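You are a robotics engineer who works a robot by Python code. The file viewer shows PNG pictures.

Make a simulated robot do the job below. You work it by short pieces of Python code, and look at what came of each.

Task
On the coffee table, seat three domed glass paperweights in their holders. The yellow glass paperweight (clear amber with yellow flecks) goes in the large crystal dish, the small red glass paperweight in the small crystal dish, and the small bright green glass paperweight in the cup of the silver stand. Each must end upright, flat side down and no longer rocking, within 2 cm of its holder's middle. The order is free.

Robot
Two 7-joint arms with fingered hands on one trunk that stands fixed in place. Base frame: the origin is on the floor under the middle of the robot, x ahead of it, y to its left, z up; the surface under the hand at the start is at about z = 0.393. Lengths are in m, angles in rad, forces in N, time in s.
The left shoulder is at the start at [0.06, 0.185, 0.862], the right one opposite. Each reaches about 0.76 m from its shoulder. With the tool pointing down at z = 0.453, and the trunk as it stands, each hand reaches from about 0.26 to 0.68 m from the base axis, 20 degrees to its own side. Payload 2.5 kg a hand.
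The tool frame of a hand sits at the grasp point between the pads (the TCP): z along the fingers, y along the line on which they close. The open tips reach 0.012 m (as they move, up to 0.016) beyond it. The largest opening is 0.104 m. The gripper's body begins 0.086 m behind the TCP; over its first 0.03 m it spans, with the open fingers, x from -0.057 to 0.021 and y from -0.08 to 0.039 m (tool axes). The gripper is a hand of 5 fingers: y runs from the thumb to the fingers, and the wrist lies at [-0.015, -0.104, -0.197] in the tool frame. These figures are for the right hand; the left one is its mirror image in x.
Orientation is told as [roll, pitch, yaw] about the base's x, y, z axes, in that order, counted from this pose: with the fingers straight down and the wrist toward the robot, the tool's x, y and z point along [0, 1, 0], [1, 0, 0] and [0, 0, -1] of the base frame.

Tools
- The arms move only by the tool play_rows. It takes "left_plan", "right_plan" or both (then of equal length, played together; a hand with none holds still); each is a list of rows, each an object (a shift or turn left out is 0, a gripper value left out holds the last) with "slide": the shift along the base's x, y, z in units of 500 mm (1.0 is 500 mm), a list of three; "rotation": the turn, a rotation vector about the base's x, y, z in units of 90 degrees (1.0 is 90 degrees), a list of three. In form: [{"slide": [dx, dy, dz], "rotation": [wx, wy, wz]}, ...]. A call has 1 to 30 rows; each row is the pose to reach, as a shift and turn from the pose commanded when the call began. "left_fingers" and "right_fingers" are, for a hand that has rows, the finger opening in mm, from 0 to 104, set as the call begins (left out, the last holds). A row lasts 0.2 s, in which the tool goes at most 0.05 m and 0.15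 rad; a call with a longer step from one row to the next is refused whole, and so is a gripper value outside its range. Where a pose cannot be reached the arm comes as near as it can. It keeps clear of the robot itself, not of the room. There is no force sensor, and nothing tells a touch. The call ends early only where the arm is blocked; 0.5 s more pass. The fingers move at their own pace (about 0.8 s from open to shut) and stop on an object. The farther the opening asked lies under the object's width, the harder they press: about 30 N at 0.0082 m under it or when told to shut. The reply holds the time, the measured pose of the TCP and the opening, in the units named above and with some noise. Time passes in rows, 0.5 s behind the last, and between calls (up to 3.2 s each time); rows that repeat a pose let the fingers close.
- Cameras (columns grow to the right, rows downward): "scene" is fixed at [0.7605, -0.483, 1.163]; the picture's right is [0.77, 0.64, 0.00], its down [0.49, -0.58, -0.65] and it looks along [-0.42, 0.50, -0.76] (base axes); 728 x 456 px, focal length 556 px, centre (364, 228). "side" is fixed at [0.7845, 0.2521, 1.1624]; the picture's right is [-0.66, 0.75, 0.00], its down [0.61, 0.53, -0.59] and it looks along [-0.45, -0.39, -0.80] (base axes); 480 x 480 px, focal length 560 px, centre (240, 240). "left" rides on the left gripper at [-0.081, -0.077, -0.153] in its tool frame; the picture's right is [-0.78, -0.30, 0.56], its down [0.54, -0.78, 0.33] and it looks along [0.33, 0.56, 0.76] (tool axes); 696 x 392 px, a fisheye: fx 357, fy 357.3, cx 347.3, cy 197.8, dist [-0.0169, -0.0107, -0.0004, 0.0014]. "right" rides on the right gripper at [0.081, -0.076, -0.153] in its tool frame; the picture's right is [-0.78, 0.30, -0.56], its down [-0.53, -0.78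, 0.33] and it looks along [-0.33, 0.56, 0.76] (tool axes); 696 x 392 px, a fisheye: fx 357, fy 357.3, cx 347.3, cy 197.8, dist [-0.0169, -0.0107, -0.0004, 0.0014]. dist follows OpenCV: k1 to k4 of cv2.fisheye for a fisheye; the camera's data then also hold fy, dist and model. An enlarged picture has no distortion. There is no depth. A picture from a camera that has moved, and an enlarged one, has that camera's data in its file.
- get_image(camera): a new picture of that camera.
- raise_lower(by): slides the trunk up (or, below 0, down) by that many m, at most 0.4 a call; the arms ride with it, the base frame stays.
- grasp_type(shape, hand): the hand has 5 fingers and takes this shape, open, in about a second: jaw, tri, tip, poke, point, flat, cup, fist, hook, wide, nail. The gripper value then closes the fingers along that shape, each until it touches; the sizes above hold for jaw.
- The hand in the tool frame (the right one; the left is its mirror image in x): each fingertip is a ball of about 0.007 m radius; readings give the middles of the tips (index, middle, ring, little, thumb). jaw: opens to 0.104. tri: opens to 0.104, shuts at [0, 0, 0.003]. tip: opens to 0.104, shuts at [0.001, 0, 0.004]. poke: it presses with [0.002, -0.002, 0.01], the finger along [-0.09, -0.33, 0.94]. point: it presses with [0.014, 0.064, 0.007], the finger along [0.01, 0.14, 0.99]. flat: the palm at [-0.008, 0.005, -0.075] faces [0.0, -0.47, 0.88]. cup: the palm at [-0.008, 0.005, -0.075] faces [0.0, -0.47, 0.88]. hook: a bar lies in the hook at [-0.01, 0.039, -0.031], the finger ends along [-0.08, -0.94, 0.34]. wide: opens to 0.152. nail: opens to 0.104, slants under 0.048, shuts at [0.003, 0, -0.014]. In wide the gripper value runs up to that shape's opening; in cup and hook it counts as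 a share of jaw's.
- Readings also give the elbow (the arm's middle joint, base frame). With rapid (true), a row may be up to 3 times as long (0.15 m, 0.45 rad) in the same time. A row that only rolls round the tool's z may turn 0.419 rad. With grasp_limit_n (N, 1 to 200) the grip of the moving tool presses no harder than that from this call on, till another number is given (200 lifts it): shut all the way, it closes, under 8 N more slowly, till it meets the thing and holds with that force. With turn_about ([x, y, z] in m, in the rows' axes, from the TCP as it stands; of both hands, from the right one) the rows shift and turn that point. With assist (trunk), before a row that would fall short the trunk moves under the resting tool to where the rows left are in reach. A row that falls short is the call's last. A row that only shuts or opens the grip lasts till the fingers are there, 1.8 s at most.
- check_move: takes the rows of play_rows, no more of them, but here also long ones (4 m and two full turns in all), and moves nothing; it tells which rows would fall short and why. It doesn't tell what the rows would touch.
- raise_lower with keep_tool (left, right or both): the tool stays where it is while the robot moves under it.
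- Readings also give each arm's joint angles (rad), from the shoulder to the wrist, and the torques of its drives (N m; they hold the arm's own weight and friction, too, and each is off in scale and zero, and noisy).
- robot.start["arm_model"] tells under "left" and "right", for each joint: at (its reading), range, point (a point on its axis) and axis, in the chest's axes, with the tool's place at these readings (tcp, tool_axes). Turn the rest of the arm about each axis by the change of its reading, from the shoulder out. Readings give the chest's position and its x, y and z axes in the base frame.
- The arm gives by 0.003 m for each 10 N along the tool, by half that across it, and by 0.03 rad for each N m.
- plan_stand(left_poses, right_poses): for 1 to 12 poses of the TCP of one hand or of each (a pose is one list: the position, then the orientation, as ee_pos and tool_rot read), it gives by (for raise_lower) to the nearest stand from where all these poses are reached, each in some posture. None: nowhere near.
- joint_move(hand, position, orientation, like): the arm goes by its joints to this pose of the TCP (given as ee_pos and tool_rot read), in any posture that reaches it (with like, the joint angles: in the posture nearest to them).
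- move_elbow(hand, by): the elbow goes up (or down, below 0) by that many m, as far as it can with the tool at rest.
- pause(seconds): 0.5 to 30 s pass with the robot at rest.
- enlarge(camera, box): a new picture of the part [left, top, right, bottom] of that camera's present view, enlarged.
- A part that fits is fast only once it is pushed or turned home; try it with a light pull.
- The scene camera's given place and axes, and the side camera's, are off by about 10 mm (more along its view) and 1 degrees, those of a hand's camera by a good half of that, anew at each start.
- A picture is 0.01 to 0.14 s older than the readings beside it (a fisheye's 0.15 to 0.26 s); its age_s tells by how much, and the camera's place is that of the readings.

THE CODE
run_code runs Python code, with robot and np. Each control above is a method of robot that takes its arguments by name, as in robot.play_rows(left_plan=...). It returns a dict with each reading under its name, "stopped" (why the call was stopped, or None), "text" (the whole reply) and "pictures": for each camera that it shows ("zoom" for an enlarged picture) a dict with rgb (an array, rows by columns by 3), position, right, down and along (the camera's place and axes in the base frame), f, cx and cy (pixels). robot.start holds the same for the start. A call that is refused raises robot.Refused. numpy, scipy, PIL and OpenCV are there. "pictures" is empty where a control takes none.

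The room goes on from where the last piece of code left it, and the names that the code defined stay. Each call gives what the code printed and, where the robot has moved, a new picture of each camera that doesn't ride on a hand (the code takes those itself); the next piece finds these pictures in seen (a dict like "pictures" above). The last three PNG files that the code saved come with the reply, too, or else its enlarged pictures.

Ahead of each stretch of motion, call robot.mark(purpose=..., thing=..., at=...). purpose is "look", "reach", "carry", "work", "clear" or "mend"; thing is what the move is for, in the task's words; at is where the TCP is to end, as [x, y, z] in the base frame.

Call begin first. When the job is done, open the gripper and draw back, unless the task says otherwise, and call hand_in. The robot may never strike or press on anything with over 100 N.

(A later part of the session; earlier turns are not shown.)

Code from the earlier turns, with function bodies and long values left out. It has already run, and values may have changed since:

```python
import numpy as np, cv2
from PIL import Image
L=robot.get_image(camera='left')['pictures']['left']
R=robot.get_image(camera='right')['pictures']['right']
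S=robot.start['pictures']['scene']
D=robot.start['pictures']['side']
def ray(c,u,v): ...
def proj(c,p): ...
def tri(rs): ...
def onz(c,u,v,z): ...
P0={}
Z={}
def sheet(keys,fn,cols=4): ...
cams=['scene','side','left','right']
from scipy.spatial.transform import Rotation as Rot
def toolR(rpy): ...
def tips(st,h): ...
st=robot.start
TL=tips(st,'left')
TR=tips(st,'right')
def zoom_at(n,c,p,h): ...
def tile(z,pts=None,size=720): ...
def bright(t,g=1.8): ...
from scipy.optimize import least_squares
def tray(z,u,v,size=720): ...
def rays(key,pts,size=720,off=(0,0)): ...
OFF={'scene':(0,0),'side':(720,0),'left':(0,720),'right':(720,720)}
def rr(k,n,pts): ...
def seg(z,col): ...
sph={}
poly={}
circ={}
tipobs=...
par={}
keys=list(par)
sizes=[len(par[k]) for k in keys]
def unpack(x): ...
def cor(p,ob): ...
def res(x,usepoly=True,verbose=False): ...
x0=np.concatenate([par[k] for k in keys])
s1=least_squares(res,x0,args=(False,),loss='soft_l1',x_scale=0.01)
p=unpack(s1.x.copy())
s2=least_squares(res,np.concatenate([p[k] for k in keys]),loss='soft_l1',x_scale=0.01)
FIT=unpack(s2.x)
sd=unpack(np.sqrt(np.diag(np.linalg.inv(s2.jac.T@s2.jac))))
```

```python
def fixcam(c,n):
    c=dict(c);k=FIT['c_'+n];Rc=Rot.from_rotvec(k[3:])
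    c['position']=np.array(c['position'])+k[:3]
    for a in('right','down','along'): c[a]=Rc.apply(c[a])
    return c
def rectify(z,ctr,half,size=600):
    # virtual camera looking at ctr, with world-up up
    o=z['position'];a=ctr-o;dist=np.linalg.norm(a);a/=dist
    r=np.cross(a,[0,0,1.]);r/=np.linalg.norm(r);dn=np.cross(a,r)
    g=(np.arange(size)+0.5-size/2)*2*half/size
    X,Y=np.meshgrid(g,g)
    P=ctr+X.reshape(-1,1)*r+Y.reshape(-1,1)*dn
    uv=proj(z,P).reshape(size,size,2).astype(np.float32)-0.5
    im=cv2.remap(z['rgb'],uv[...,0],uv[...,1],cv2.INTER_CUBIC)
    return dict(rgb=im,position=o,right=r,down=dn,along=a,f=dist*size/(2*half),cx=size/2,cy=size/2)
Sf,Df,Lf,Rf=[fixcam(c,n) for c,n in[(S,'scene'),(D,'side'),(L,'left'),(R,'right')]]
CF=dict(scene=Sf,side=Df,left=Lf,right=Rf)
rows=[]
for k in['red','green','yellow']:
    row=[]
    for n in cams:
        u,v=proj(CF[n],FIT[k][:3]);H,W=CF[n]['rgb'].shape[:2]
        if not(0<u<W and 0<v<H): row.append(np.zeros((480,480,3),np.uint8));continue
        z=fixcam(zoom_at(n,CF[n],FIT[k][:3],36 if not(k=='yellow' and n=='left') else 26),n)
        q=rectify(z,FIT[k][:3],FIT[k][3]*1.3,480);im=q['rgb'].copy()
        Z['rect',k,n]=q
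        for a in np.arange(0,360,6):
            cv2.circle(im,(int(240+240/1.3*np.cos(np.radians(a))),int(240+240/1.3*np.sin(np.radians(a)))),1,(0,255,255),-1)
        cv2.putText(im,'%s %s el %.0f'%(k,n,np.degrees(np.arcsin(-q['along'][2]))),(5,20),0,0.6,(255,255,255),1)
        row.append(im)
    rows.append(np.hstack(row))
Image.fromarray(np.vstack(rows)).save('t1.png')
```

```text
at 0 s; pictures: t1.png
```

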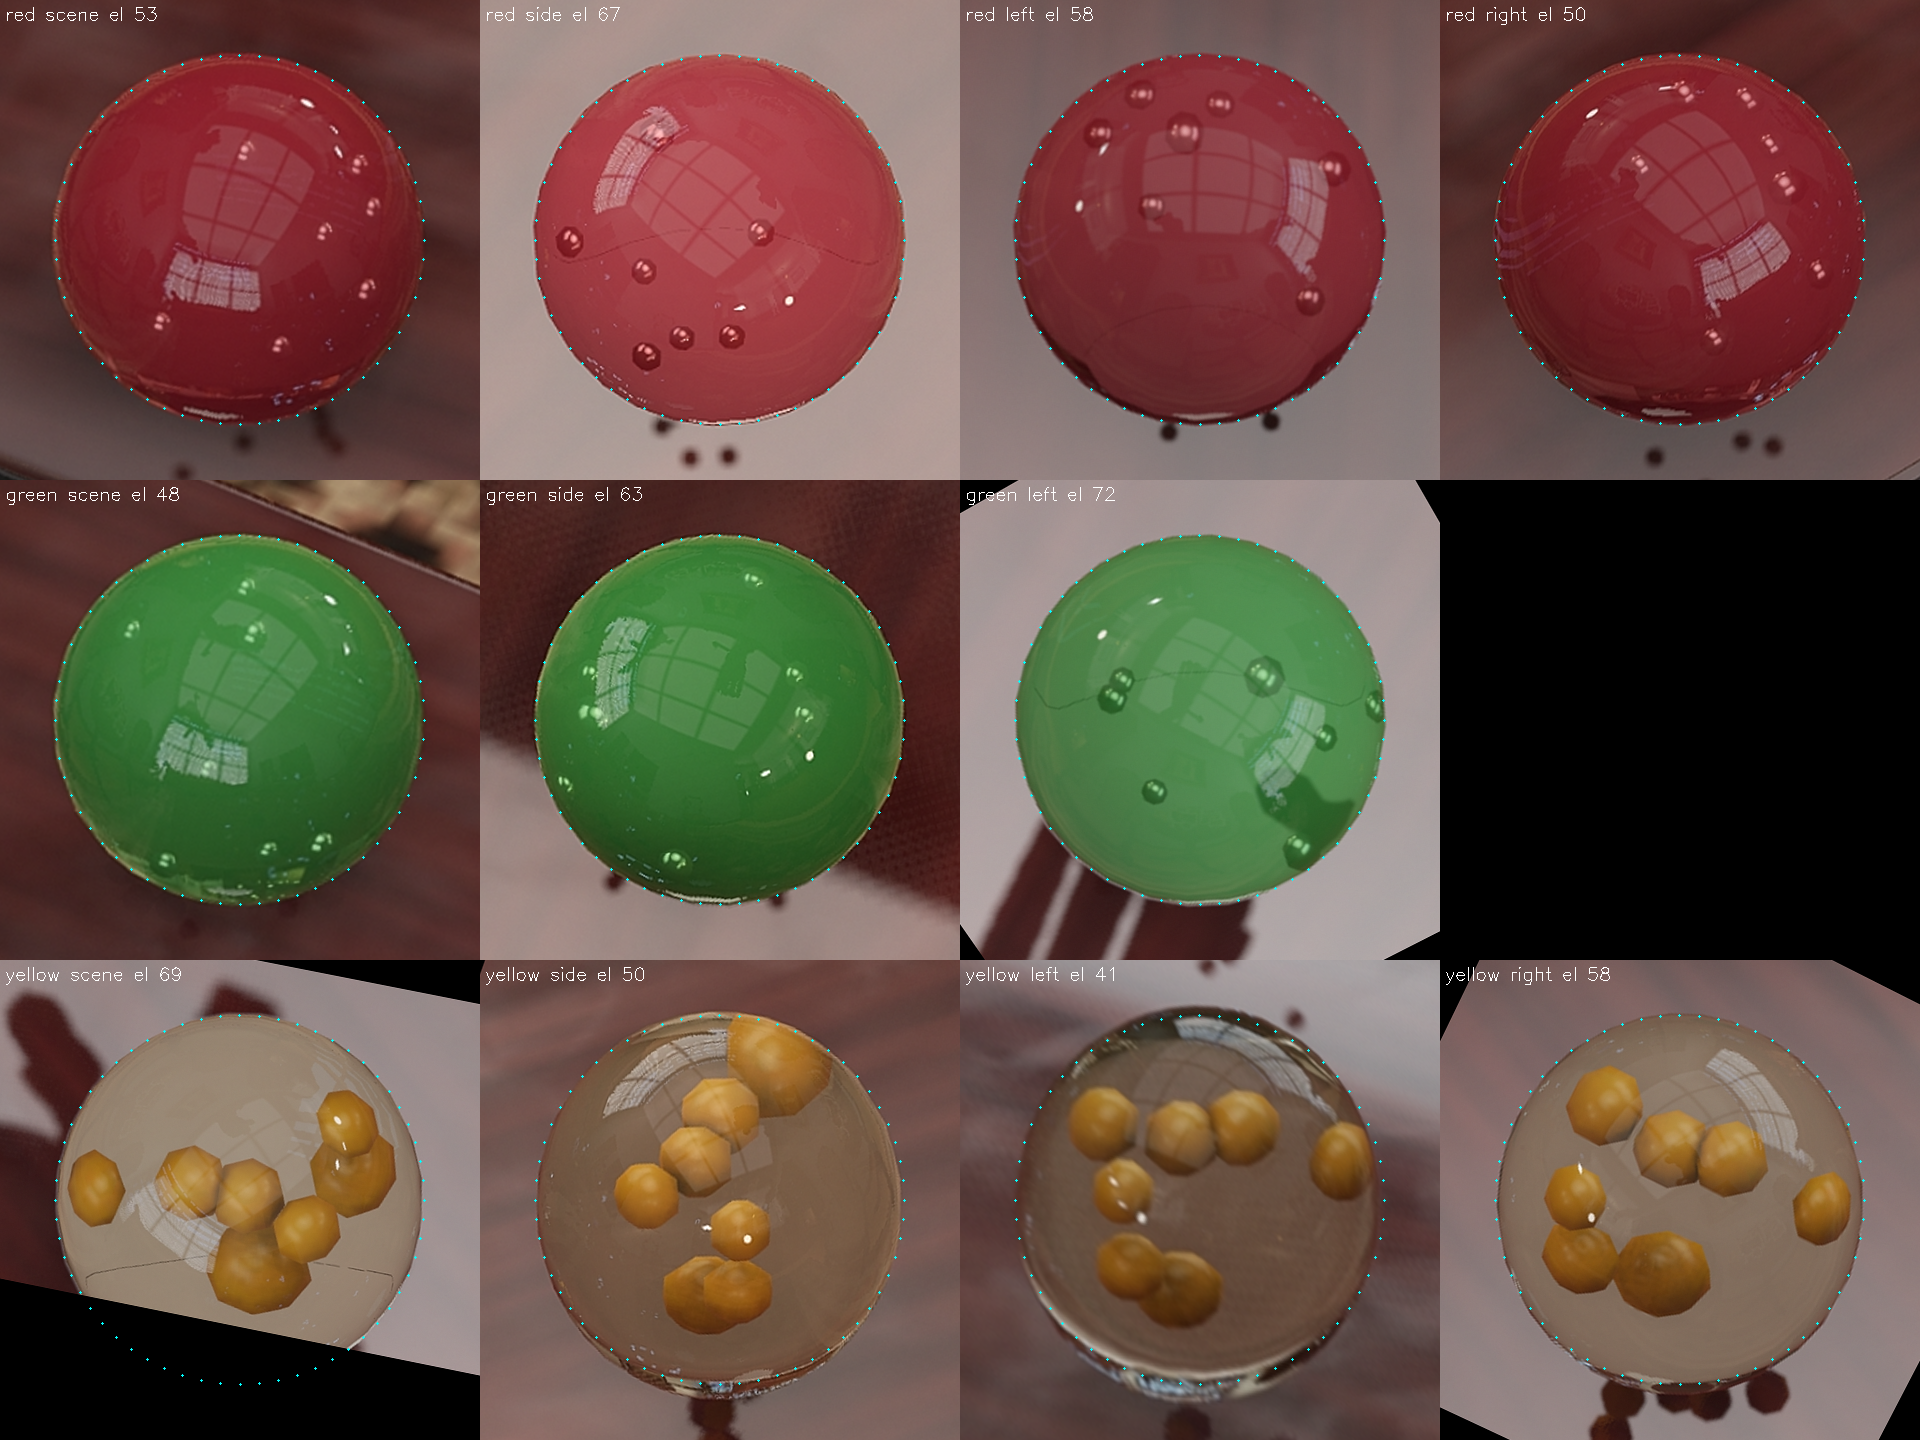

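```python
def ring(c,r,z,ph,n=10): 
    a=ph+np.arange(n)*2*np.pi/n
    return np.stack([c[0]+r*np.cos(a),c[1]+r*np.sin(a),np.full(n,z)],1)
ims=[]
for n in cams:
    ctr=np.r_[FIT['small'][:2],0.412]
    z=fixcam(zoom_at(n,CF[n],ctr,32),n)
    q=rectify(z,ctr,0.04,720);Z['rect','small',n]=q
    g=q['rgb'].astype(float);g=np.clip((g-cv2.GaussianBlur(g,(0,0),40))*4+128,0,255).astype(np.uint8)
    for k,col in[('smallrim',(255,255,0)),('smallinner',(0,255,0)),('smallfloor',(0,255,255))]:
        for u,v in proj(q,ring(FIT['small'],*FIT[k],FIT['small'][2])): cv2.circle(g,(int(u),int(v)),2,col,-1)
    ims.append(g)
Image.fromarray(np.vstack([np.hstack(ims[:2]),np.hstack(ims[2:])])).save('t1.png')
def row(dp,dr=(0,0,0)): return {'slide':[float(x)/0.5 for x in dp],'rotation':[float(x)/(np.pi/2) for x in dr]}
pl=np.array(st['left_ee_pos']);pr=np.array(st['right_ee_pos'])
for yaw in(0,-0.3,-0.6):
    W=[((0.427,0.106,0.43),0),((0.427,0.106,0.52),0),((0.352,-0.007,0.53),yaw),((0.352,-0.007,0.48),yaw),((0.352,-0.007,0.55),yaw),((0.552,0.055,0.5),yaw),((0.552,0.055,0.43),yaw),((0.673,-0.054,0.49),yaw),((0.673,-0.054,0.445),yaw)]
    print(yaw,robot.check_move(left_plan=[row(np.array(p)-pl,(0,0,y)) for p,y in W])['text'])
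W=[((0.525,-0.303,0.45),0),((0.525,-0.303,0.52),0),((0.532,-0.061,0.53),0.3),((0.532,-0.061,0.46),0.3)]
print(robot.check_move(right_plan=[row(np.array(p)-pr,(0,0,y)) for p,y in W])['text'])
```

```text
0 left hand would fall short: row 8, 9 (row 8: the arm is stretched; short by 0.069 m and 0.0 rad; no clear posture reaches the last pose from here; with assist the robot looks for a place from which the rows are in reach)
left fingertips at the last pose, as now bent (base frame): [[0.731, -0.06, 0.443], [0.732, -0.043, 0.442], [0.733, -0.026, 0.446], [0.73, -0.011, 0.465], [0.614, -0.054, 0.444]]
-0.3 left hand would fall short: row 8, 9 (row 8: the arm is stretched; short by 0.067 m and 0.0 rad; no clear posture reaches the last pose from here; with assist the robot looks for a place from which the rows are in reach)
left fingertips at the last pose, as now bent (base frame): [[0.727, -0.076, 0.443], [0.733, -0.06, 0.442], [0.739, -0.045, 0.446], [0.74, -0.029, 0.465], [0.617, -0.036, 0.444]]
-0.6 left hand would fall short: row 8, 9 (row 8: the arm is stretched; short by 0.083 m and 0.0 rad; no clear posture reaches the last pose from here; with assist the robot looks for a place from which the rows are in reach)
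left fingertips at the last pose, as now bent (base frame): [[0.718, -0.091, 0.443], [0.728, -0.078, 0.442], [0.739, -0.064, 0.446], [0.745, -0.05, 0.465], [0.625, -0.02, 0.444]]
every row is in reach
right fingertips at the last pose, as now bent (base frame): [[0.586, -0.038, 0.458], [0.592, -0.054, 0.457], [0.597, -0.07, 0.461], [0.6, -0.085, 0.48], [0.476, -0.078, 0.459]]
at 0 s; pictures: scene, side, t1.png
```

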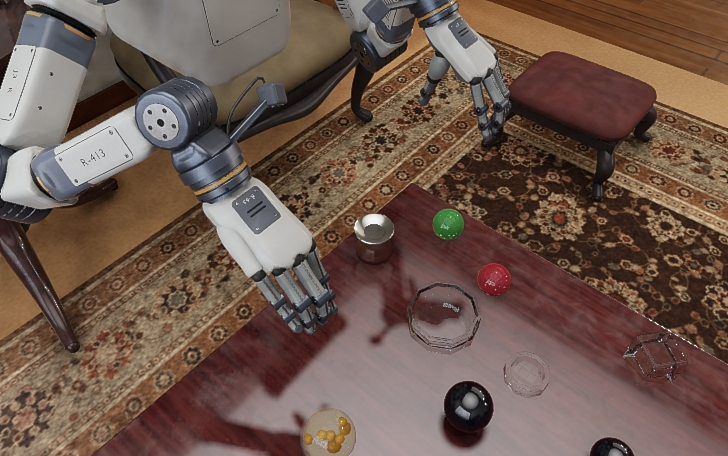

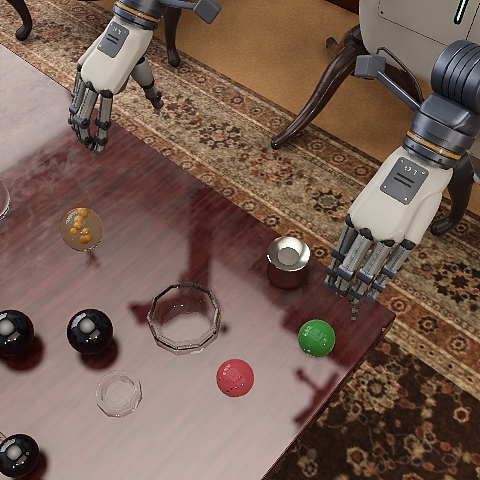

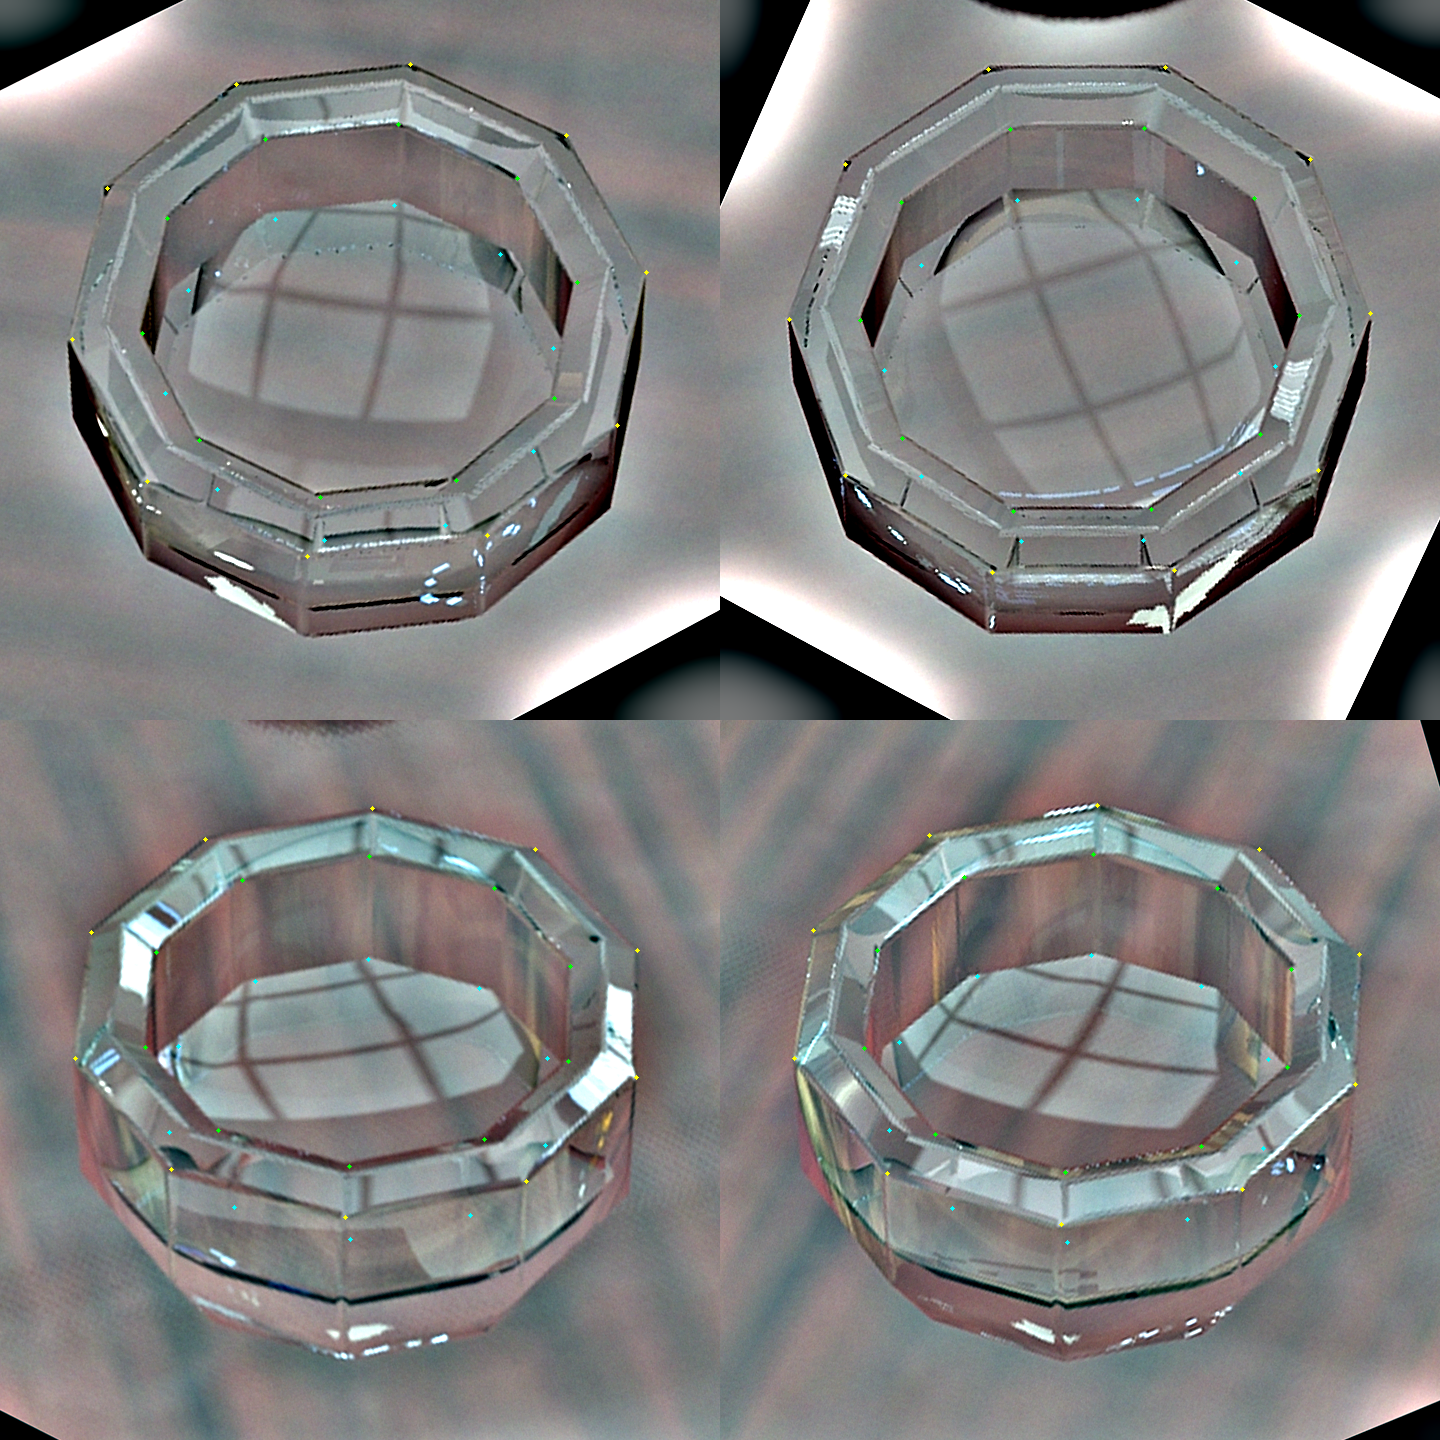

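```python
for h,yaws in(('right',(0.1,0.3)),('left',(-0.25,))):
  for yaw in yaws:
    for pitch in(0,-0.07,-0.12,-0.2,-0.3):
        poses=[[0.552,0.055,0.43,0,pitch,yaw],[0.673,-0.054,0.445,0,pitch,yaw],[0.673,-0.054,0.48,0,pitch,yaw]]
        r=robot.plan_stand(**{h+'_poses':poses})
        print(h,yaw,pitch,r['text'])
print(toolR([0,-0.2,0]))
```

```text
right 0.1 0 by: None
right 0.1 -0.07 by: None
right 0.1 -0.12 by: -0.2
right 0.1 -0.2 by: -0.2
right 0.1 -0.3 by: -0.2
right 0.3 0 by: None
right 0.3 -0.07 by: None
right 0.3 -0.12 by: -0.2
right 0.3 -0.2 by: -0.2
right 0.3 -0.3 by: -0.2
left -0.25 0 by: None
left -0.25 -0.07 by: None
left -0.25 -0.12 by: None
left -0.25 -0.2 by: None
left -0.25 -0.3 by: -0.2
[[ 0.          0.98006658  0.19866933]
 [ 1.          0.          0.        ]
 [ 0.          0.19866933 -0.98006658]]
at 0 s; pictures: scene, side
```

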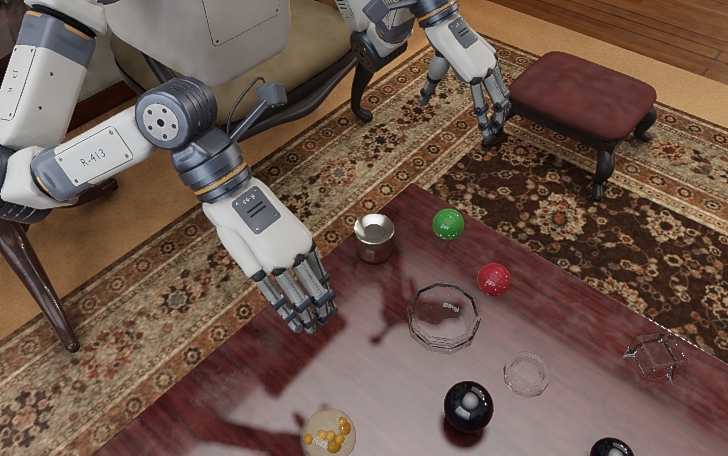

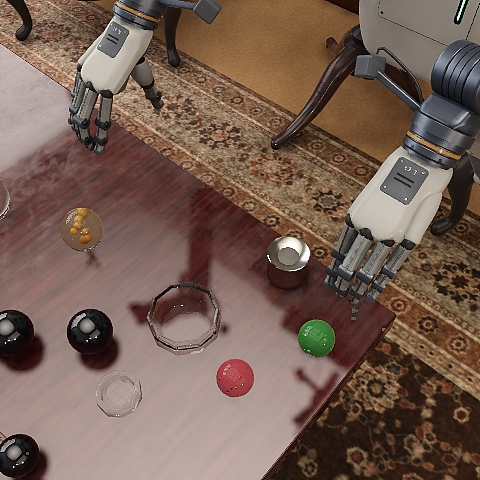

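```python
AM=robot.start['arm_model']
def fk(h,q,chest=(0.0005,0,0.8636)):
    m=AM[h];Rm=np.eye(3);t=np.zeros(3);pts=[]
    for a,p_,q0,qi in zip(m['axis'],m['point'],m['at'],q):
        a=np.array(a)/np.linalg.norm(a);p_=np.array(p_)
        pts.append(Rm@p_+t)
        Ri=Rot.from_rotvec(a*(qi-q0)).as_matrix()
        t=Rm@(p_-Ri@p_)+t;Rm=Rm@Ri
    return Rm@np.array(m['tcp'])+t+chest,Rm@np.array(m['tool_axes']).T,np.array(pts)+chest
def ik(h,p,rpy,dz=0,q0=None,w=0.003):
    q0=np.array(AM[h]['at'] if q0 is None else q0);lo,hi=np.array(AM[h]['range']).T
    Rt=toolR(rpy);ch=(0.0005,0,0.8636+dz)
    def f(q):
        P,Rm,_=fk(h,q,ch);return np.r_[P-p,0.3*Rot.from_matrix(Rt.T@Rm).as_rotvec(),w*(q-q0)]
    s=least_squares(f,np.clip(q0,lo+1e-3,hi-1e-3),bounds=(lo,hi));P,Rm,pts=fk(h,s.x,ch)
    return s.x,np.linalg.norm(P-p),pts
for dz in(-0.1,-0.15,-0.2):
    for rpy in([0,-0.12,0.2],[0,-0.16,0.2],[0,-0.2,0.2],[0.2,-0.15,0.55],[0.3,-0.12,0.7]):
        q,e,pts=ik('right',np.array([0.673,-0.054,0.447]),rpy,dz)
        q2,e2,pts2=ik('right',np.array([0.552,0.055,0.431]),rpy,dz)
        print(dz,rpy,'err %.4f q4 %.2f wristdist %.3f'%(e,q[3],np.linalg.norm(pts[5]-pts[1])),'| pick q',q2.round(2),'elbow',pts2[3].round(2))
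print('corner',onz(Sf,412,183,0.393).round(3),onz(Df,398,307,0.393).round(3))
print('left edge',onz(Sf,727,362,0.393).round(3),onz(Df,265,479,0.393).round(3),'near edge',onz(Sf,97,455,0.393).round(3),onz(Df,0,45,0.393).round(3))
print('cube',onz(Sf,657,358,0.42).round(3),'blk3',onz(Df,15,455,0.42).round(3),'blk2',onz(Df,10,332,0.425).round(3),'clear',onz(Df,-12,198,0.43).round(3))
```

```text
-0.1 [0, -0.12, 0.2] err 0.0003 q4 0.63 wristdist 0.516 | pick q [ 0.72 -0.02 -0.82  1.3   0.06 -1.19  0.65] elbow [ 0.25 -0.17  0.57]
-0.1 [0, -0.16, 0.2] err 0.0003 q4 0.71 wristdist 0.511 | pick q [ 0.69 -0.01 -0.82  1.33  0.02 -1.16  0.67] elbow [ 0.24 -0.17  0.56]
-0.1 [0, -0.2, 0.2] err 0.0002 q4 0.78 wristdist 0.505 | pick q [ 0.66  0.   -0.83  1.36 -0.03 -1.13  0.69] elbow [ 0.24 -0.17  0.56]
-0.1 [0.2, -0.15, 0.55] err 0.0121 q4 0.17 wristdist 0.531 | pick q [ 0.71  0.08 -0.65  1.24  0.63 -0.97  0.06] elbow [ 0.25 -0.2   0.57]
-0.1 [0.3, -0.12, 0.7] err 0.0350 q4 0.16 wristdist 0.531 | pick q [ 0.78  0.03 -0.52  1.02  0.87 -1.05 -0.29] elbow [ 0.26 -0.18  0.58]
-0.15 [0, -0.12, 0.2] err 0.0002 q4 0.78 wristdist 0.506 | pick q [ 0.8  -0.01 -0.81  1.4   0.12 -1.33  0.64] elbow [ 0.26 -0.17  0.53]
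-0.15 [0, -0.16, 0.2] err 0.0002 q4 0.85 wristdist 0.499 | pick q [ 0.77  0.   -0.82  1.43  0.08 -1.3   0.66] elbow [ 0.26 -0.17  0.53]
-0.15 [0, -0.2, 0.2] err 0.0002 q4 0.91 wristdist 0.494 | pick q [ 0.74  0.02 -0.82  1.46  0.05 -1.28  0.67] elbow [ 0.25 -0.17  0.52]
-0.15 [0.2, -0.15, 0.55] err 0.0040 q4 0.21 wristdist 0.531 | pick q [ 0.77  0.1  -0.64  1.34  0.64 -1.11  0.13] elbow [ 0.26 -0.2   0.53]
-0.15 [0.3, -0.12, 0.7] err 0.0271 q4 0.16 wristdist 0.531 | pick q [ 0.83  0.05 -0.53  1.14  0.87 -1.16 -0.17] elbow [ 0.27 -0.19  0.54]
-0.2 [0, -0.12, 0.2] err 0.0002 q4 0.84 wristdist 0.500 | pick q [ 0.89 -0.01 -0.8   1.45  0.19 -1.46  0.64] elbow [ 0.28 -0.17  0.51]
-0.2 [0, -0.16, 0.2] err 0.0002 q4 0.92 wristdist 0.493 | pick q [ 0.87  0.   -0.8   1.49  0.15 -1.43  0.65] elbow [ 0.28 -0.17  0.5 ]
-0.2 [0, -0.2, 0.2] err 0.0002 q4 0.98 wristdist 0.487 | pick q [ 0.84  0.01 -0.81  1.52  0.12 -1.41  0.66] elbow [ 0.27 -0.17  0.49]
-0.2 [0.2, -0.15, 0.55] err 0.0011 q4 0.35 wristdist 0.529 | pick q [ 0.85  0.1  -0.62  1.41  0.66 -1.23  0.18] elbow [ 0.27 -0.2   0.5 ]
-0.2 [0.3, -0.12, 0.7] err 0.0224 q4 0.16 wristdist 0.531 | pick q [ 0.91  0.06 -0.52  1.21  0.88 -1.27 -0.08] elbow [ 0.28 -0.19  0.51]
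corner [0.301 0.169 0.393] [0.287 0.166 0.393]
left edge [0.886 0.165 0.393] [0.624 0.169 0.393] near edge [ 0.292 -0.514  0.393] [ 0.287 -0.894  0.393]
cube [0.803 0.085 0.42 ] blk3 [ 0.817 -0.092  0.42 ] blk2 [ 0.716 -0.241  0.425] clear [ 0.587 -0.482  0.43 ]
at 0 s; pictures: none, as the robot has not moved
```

```python
from scipy.interpolate import PchipInterpolator
CMD={h:[np.array(st[h+'_ee_pos'],float),np.zeros(3)] for h in('left','right')}
def mkrows(h,wps,n=None,v=0.035,blend=0.0):
    """wps: list of (pos, rpy); smooth path from the commanded pose, eased at both ends"""
    P=np.array([np.r_[CMD[h][0],CMD[h][1]]]+[np.r_[p,r] for p,r in wps],float)
    d=np.linalg.norm(np.diff(P[:,:3],axis=0),axis=1)+0.15*np.linalg.norm(np.diff(P[:,3:],axis=0),axis=1)
    s=np.r_[0,np.cumsum(np.maximum(d,1e-6))];f=PchipInterpolator(s,P,axis=0)
    if n is None: n=max(2,int(np.ceil(s[-1]*1.5/v)))
    t=np.arange(1,n+1)/n;Q=f(s[-1]*(3*t**2-2*t**3))
    Rs=Rot.from_euler('xyz',CMD[h][1])
    return [row(q[:3]-CMD[h][0],(Rot.from_euler('xyz',q[3:])*Rs.inv()).as_rotvec()) for q in Q],Q
def show(r,h):
    print('t',r['clock'],'stopped',r['stopped'],'|',h,'pos',r[h+'_ee_pos'],'rot',r[h+'_tool_rot'],'w',r[h+'_width'],'cmd',CMD[h][0].round(4))
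    print(' tips',r[h+'_fingertips']);print(' q',r[h+'_joint angles'],'tau',r[h+'_joint torques'],'elbow',r[h+'_elbow'],'chest',r['chest position'])
def go(h,wps,n=None,v=0.035,fingers=None,**kw):
    global last
    rows,Q=mkrows(h,wps,n,v)
    a={h+'_plan':rows}
    if fingers is not None: a[h+'_fingers']=fingers
    last=robot.play_rows(**a,**kw)
    CMD[h]=[Q[-1,:3].copy(),Q[-1,3:].copy()]
    show(last,h);return last
G=FIT['green'][:3]
robot.mark(purpose='reach',thing='small bright green glass paperweight',at=[0.427,0.104,0.426])
r=robot.grasp_type(shape='tri',hand='left');show(r,'left')
r=go('left',[((G[0],G[1]-0.002,0.475),(0,0,0))],fingers=72)
Lp=robot.get_image(camera='left')['pictures']['left']
Image.fromarray(Lp['rgb']).resize((1392,784),Image.LANCZOS).save('L.png')
```

```text
t 0.9 stopped None | left pos [0.4012, 0.1261, 0.6291] rot [0.001, -0.001, 0.0] w 0.1019 cmd [0.4013 0.126  0.6291]
 tips [[-0.0078, 0.058, 0.0028], [0.0093, 0.0591, 0.0042], [0.0249, -0.0081, -0.0507], [0.0351, -0.0093, -0.0551], [0.0001, -0.0587, 0.0018]]
 q [0.342, 0.176, -0.288, 2.34, 0.084, -1.998, 0.363] tau [6.8, -0.22, 0.35, 3.42, -0.19, 0.71, 0.11] elbow [0.1679, 0.228, 0.6185] chest [0.0005, 0.0, 0.8636]
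t 2.7 stopped None | left pos [0.4275, 0.1045, 0.4758] rot [0.001, 0.0, -0.001] w 0.0719 cmd [0.4269 0.1039 0.475 ]
 tips [[-0.009, 0.0438, 0.0037], [0.0096, 0.0432, 0.0044], [0.0247, -0.0069, -0.0545], [0.0365, -0.0084, -0.0621], [0.0003, -0.0434, 0.0026]]
 q [0.099, 0.236, -0.435, 1.948, -0.038, -1.36, 0.496] tau [5.43, -0.63, 0.53, 5.24, -0.39, 0.73, 0.16] elbow [0.1019, 0.2367, 0.5992] chest [0.0005, 0.0, 0.8633]
at 3 s; pictures: scene, side, L.png
```

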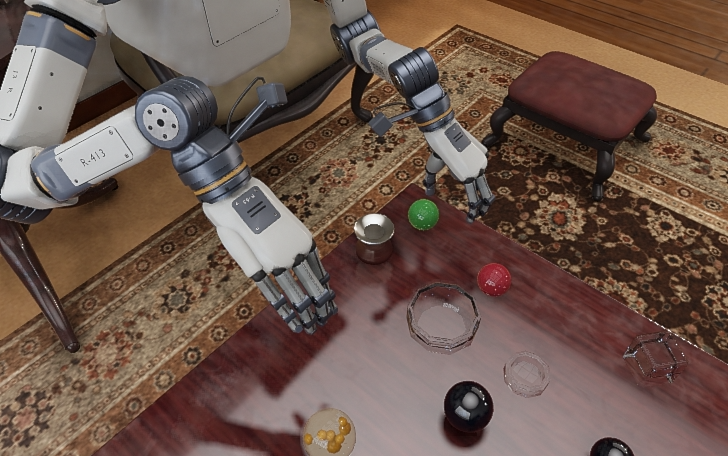

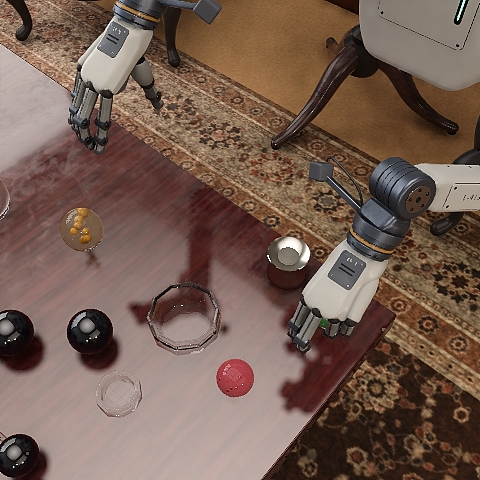

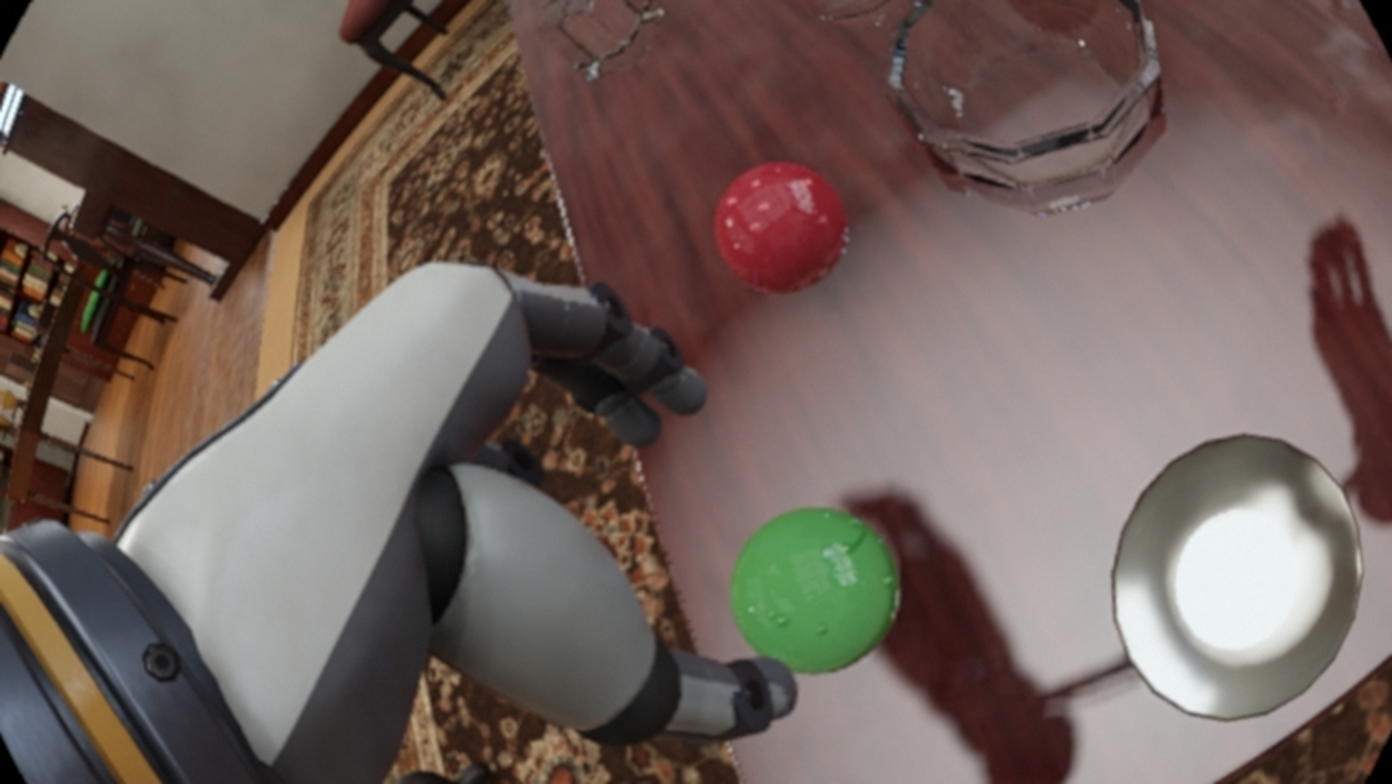

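```python
# hand camera correction expressed in the camera's own frame, so that it holds at other poses
def camM(c): return np.stack([c['right'],c['down'],c['along']],1)
HC={}
for n,c in(('left',L),('right',R)):
    k=FIT['c_'+n];M=camM(c);HC[n]=(M.T@k[:3],M.T@k[3:])
def fix(c,n):
    if n in('scene','side'): return fixcam(c,n)
    c=dict(c);M=camM(c);Rc=Rot.from_rotvec(M@HC[n][1])
    c['position']=np.array(c['position'])+M@HC[n][0]
    for a in('right','down','along'): c[a]=Rc.apply(c[a])
    return c
def pic(n): return fix(robot.get_image(camera=n)['pictures'][n],n)
def view(n,ctr,half,size=600,c=None):
    c=pic(n) if c is None else c
    ctr=np.array(ctr,float);dist=np.linalg.norm(ctr-c['position'])
    z=fix(zoom_at(n,c,ctr,max(30,1.25*half/dist*c['f'])),n)
    return rectify(z,ctr,half,size)
def circ_on(q,ctr,r,col=(0,255,255)):
    im=q['rgb'].copy();u,v=proj(q,np.array(ctr,float));rp=q['f']*np.tan(np.arcsin(r/np.linalg.norm(ctr-q['position'])))
    for a in np.radians(np.arange(0,360,6)): cv2.circle(im,(int(u+rp*np.cos(a)),int(v+rp*np.sin(a))),1,col,-1)
    return im
Lp=pic('left');Sp=pic('scene')
g,e=tri([ray(Lp,408,295),ray(Sp,423.5,215)]);print('green now',g.round(4),e,'was',G.round(4))
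print('red',tri([ray(Lp,390.5,114),ray(Sp,494,279.5)]),FIT['red'])
qs=[view('scene',g,0.0355,600,Sp),view('left',g,0.0355,600,Lp),view('left',FIT['red'][:3],0.0355,600,Lp)]
Image.fromarray(np.hstack([circ_on(qs[0],g,0.0273),circ_on(qs[1],g,0.0273),circ_on(qs[2],FIT['red'][:3],0.0266)])).save('t1.png')
print(r['text'])
```

```text
green now [0.4001 0.0796 0.454 ] [0.0102, 0.0102] was [0.4269 0.1059 0.4181]
red (array([0.55084267, 0.05500423, 0.41802722]), [0.0003, 0.0003]) [0.55162256 0.05497776 0.41778685 0.0265576 ]
clock: 2.7
left_ee_pos: [0.4275, 0.1045, 0.4758]
left_tool_rot: [0.001, 0.0, -0.001]
left_width: 0.0719
left_shape: tri
left_fingertips: [[-0.009, 0.0438, 0.0037], [0.0096, 0.0432, 0.0044], [0.0247, -0.0069, -0.0545], [0.0365, -0.0084, -0.0621], [0.0003, -0.0434, 0.0026]]
left_joint angles: [0.099, 0.236, -0.435, 1.948, -0.038, -1.36, 0.496]
left_joint torques: [5.43, -0.63, 0.53, 5.24, -0.39, 0.73, 0.16]
left_elbow: [0.1019, 0.2367, 0.5992]
right_ee_pos: [0.4304, -0.2505, 0.6271]
right_tool_rot: [0.0, 0.0, 0.0]
right_width: 0.1038
right_shape: jaw
right_fingertips: [[0.0054, 0.0577, 0.0025], [-0.0105, 0.0592, 0.0043], [-0.0286, 0.059, 0.0], [-0.0433, 0.057, -0.0188], [0.0003, -0.0588, 0.0012]]
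right_joint angles: [0.326, 0.902, -0.183, 2.18, 0.742, -1.543, 0.572]
right_joint torques: [5.77, 4.53, 3.58, 1.48, -0.4, 0.64, 0.01]
right_elbow: [0.1326, -0.3926, 0.7069]
left joints allow a turn about the tool's z of: [3.665, -0.524]
trunk travel left (down, up): [-0.257, 0.683]
chest position: [0.0005, 0.0, 0.8633]
chest axes: [[1.0, 0.0, 0.0], [0.0, 1.0, 0.0], [0.0, 0.0, 1.0]]
at 3 s; pictures: t1.png
```

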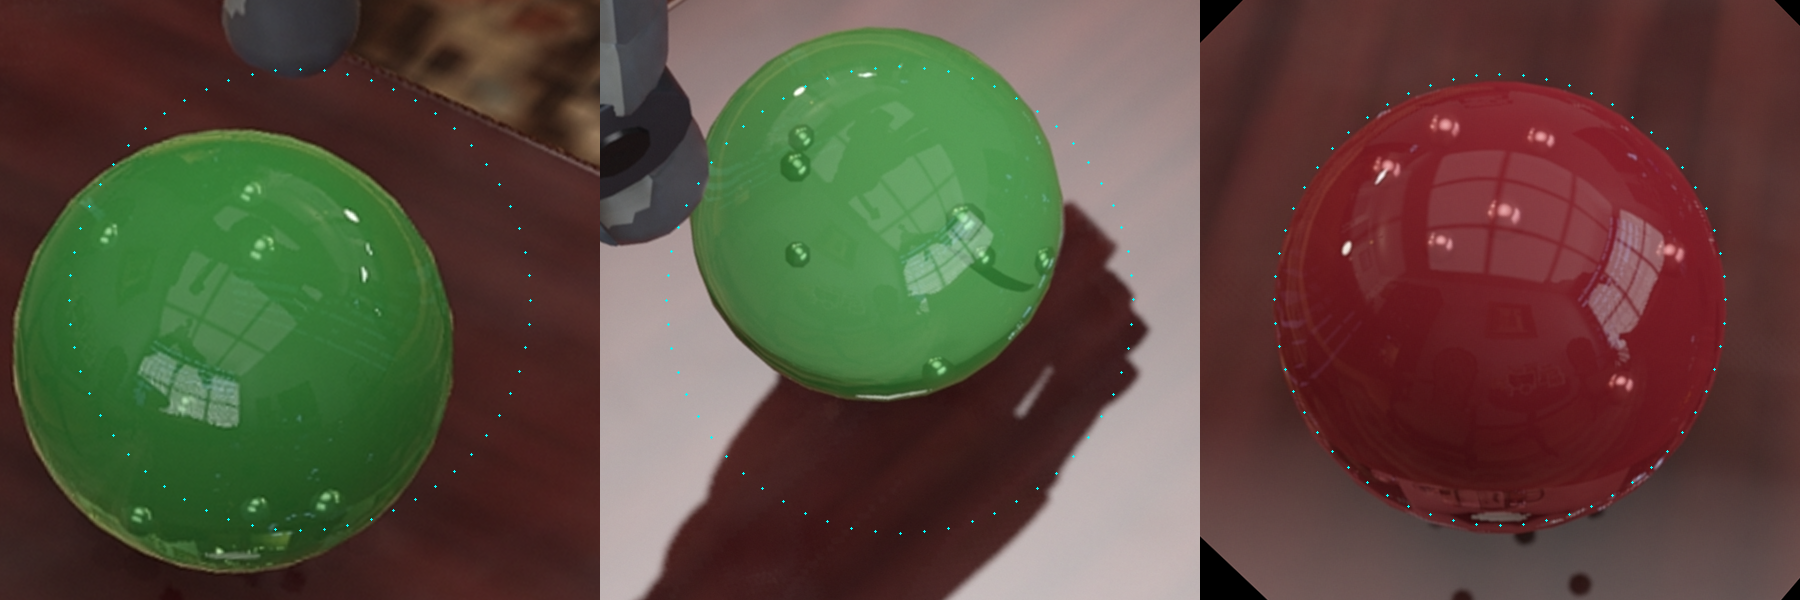

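```python
print('left',Lp['age_s'],onz(Lp,408,295,0.418).round(4),'scene',Sp['age_s'],onz(Sp,423.5,215,0.418).round(4))
r=robot.pause(seconds=0.5);print(r['clock'])
Lp=pic('left');Sp=pic('scene');Dp=pic('side')
def blob(c,col):
    h=seg(c,col);(u,v),rad=cv2.minEnclosingCircle(h.astype(np.float32));return u+0.5,v+0.5,rad
for n,c in(('left',Lp),('scene',Sp)):
    u,v,rad=blob(c,'green');print(n,c['age_s'],u,v,rad,onz(c,u,v,0.418).round(4))
Image.fromarray(Lp['rgb']).resize((1392,784),Image.LANCZOS).save('L.png')
```

```text
left 0.167 [0.4167 0.103  0.418 ] scene 0.039 [0.3802 0.096  0.418 ]
3.2
left 0.177 439.8854064941406 346.2708435058594 45.78392028808594 [0.3773 0.0969 0.418 ]
scene 0.016 422.09442138671875 213.73355102539062 15.464775085449219 [0.3765 0.0969 0.418 ]
at 3 s; pictures: scene, side, L.png
```

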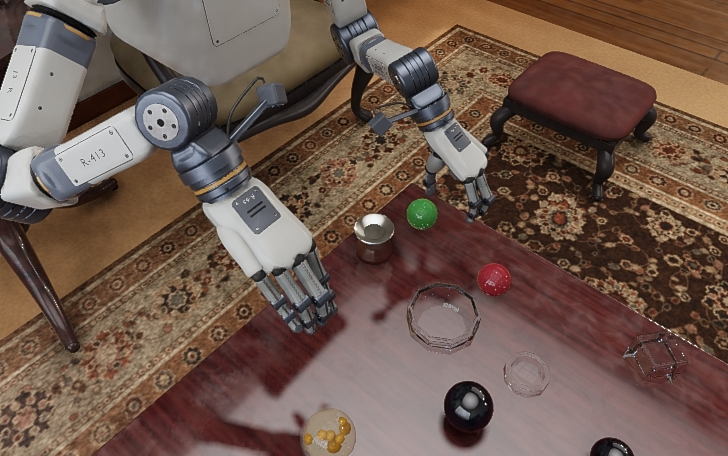

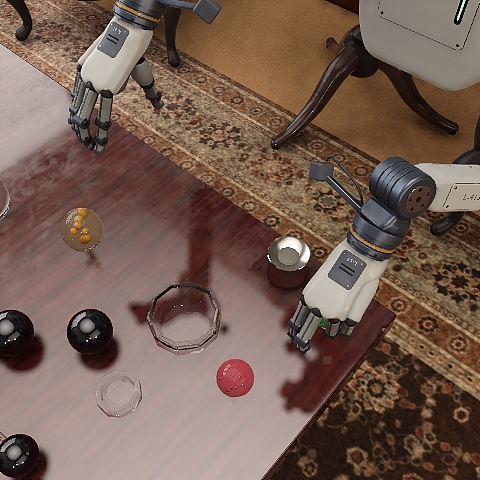

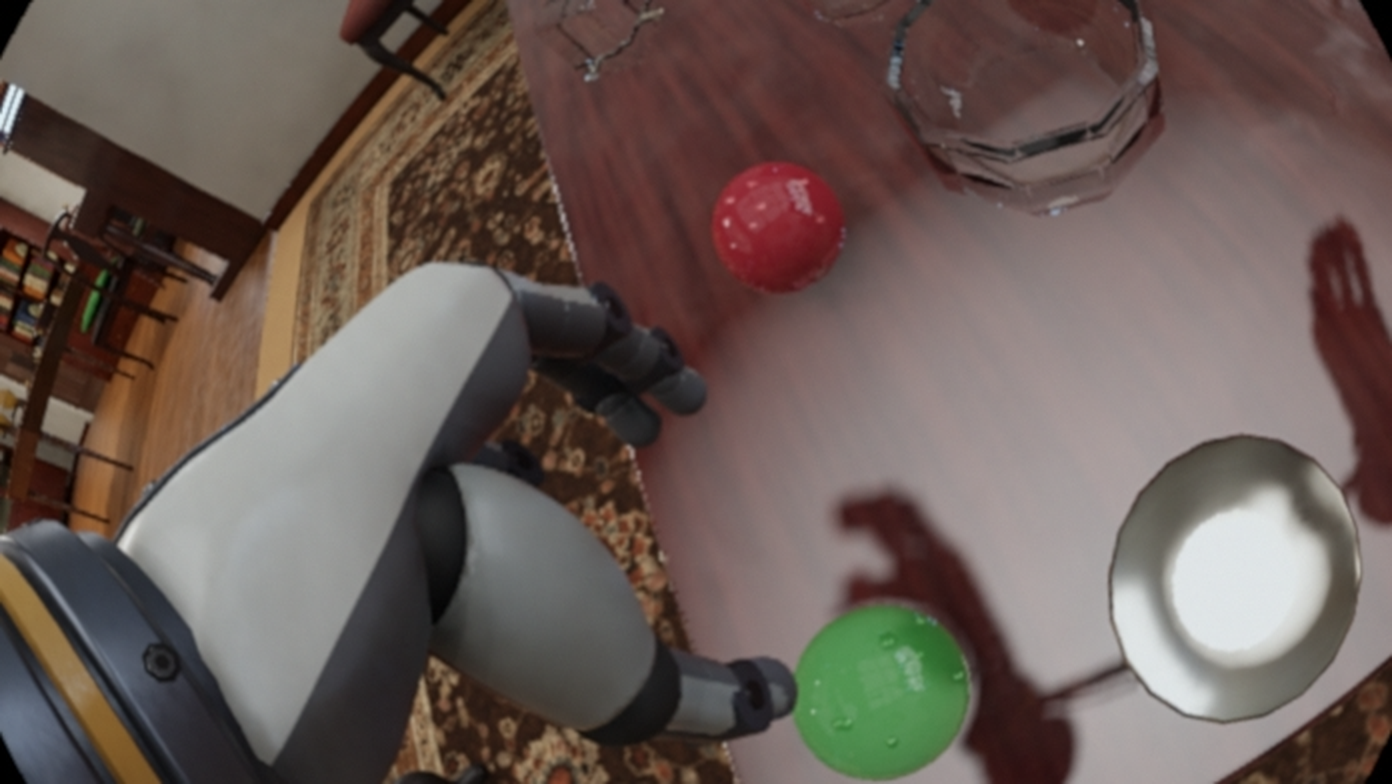

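```python
def edgefit(q,ctr,r,skip=None):
    """fit a circle to the strongest radial edge near the predicted outline; returns the ray to the centre and radius"""
    im=cv2.GaussianBlur(q['rgb'].astype(np.float32),(0,0),1.2)
    u,v=proj(q,np.array(ctr,float));dist=np.linalg.norm(ctr-q['position']);rp=q['f']*np.tan(np.arcsin(r/dist))
    for win in(0.14,0.05):
        A=np.radians(np.arange(0,360,3));rs=np.linspace(rp*(1-win),rp*(1+win),61)
        X=(u+np.cos(A)[:,None]*rs-0.5).astype(np.float32);Y=(v+np.sin(A)[:,None]*rs-0.5).astype(np.float32)
        pr_=cv2.remap(im,X,Y,cv2.INTER_LINEAR);g=np.linalg.norm(np.gradient(pr_,axis=1),axis=2)
        rb=rs[g.argmax(1)];px=u+np.cos(A)*rb;py=v+np.sin(A)*rb
        s=least_squares(lambda x:np.hypot(px-x[0],py-x[1])-x[2],[u,v,rp],loss='cauchy',f_scale=1.5);u,v,rp=s.x
    return ray(q,u,v),dist*np.sin(np.arctan(rp/q['f'])),float(np.mean(abs(s.fun)<2.5))
def locate(g,r,names,fn='t1.png',extra=[]):
    qs=[view(n,g,r*1.35,600) for n in names];f=[edgefit(q,np.array(g),r) for q in qs]
    p,e=tri([x[0] for x in f]);print('centre',p.round(4),e,'radii',[round(x[1],4) for x in f],'inliers',[round(x[2],2) for x in f])
    ims=[circ_on(q,p,r) for q in qs]+[np.array(Image.fromarray(x).resize((600,600))) for x in extra]
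    Image.fromarray(np.hstack(ims)).save(fn);return p,qs
G,qG=locate(np.array([0.377,0.0969,0.418]),0.0273,['scene','left'],extra=[Z['rect','green','scene']['rgb']])
q=view('left',np.r_[FIT['stand'],0.445],0.045,600);im=q['rgb'].copy()
for k in('standrim','standfloor'):
    for u,v in proj(q,ring(FIT['stand'],*FIT[k],0,40)): cv2.circle(im,(int(u),int(v)),2,(255,0,0),-1)
q=view('left',np.r_[FIT['big'][:2],0.42],0.075,600);im2=q['rgb'].copy()
for k,col in(('bigrim',(255,255,0)),('bigfloor',(0,255,255)),('bigbelly',(255,0,0))):
    for u,v in proj(q,ring(FIT['big'],*FIT[k],FIT['big'][2])): cv2.circle(im2,(int(u),int(v)),2,col,-1)
Image.fromarray(np.hstack([im,im2])).save('t2.png')
```

```text
centre [0.3768 0.0964 0.4176] [0.0002, 0.0002] radii [np.float64(0.0273), np.float64(0.0274)] inliers [0.99, 0.89]
at 3 s; pictures: t1.png, t2.png
```

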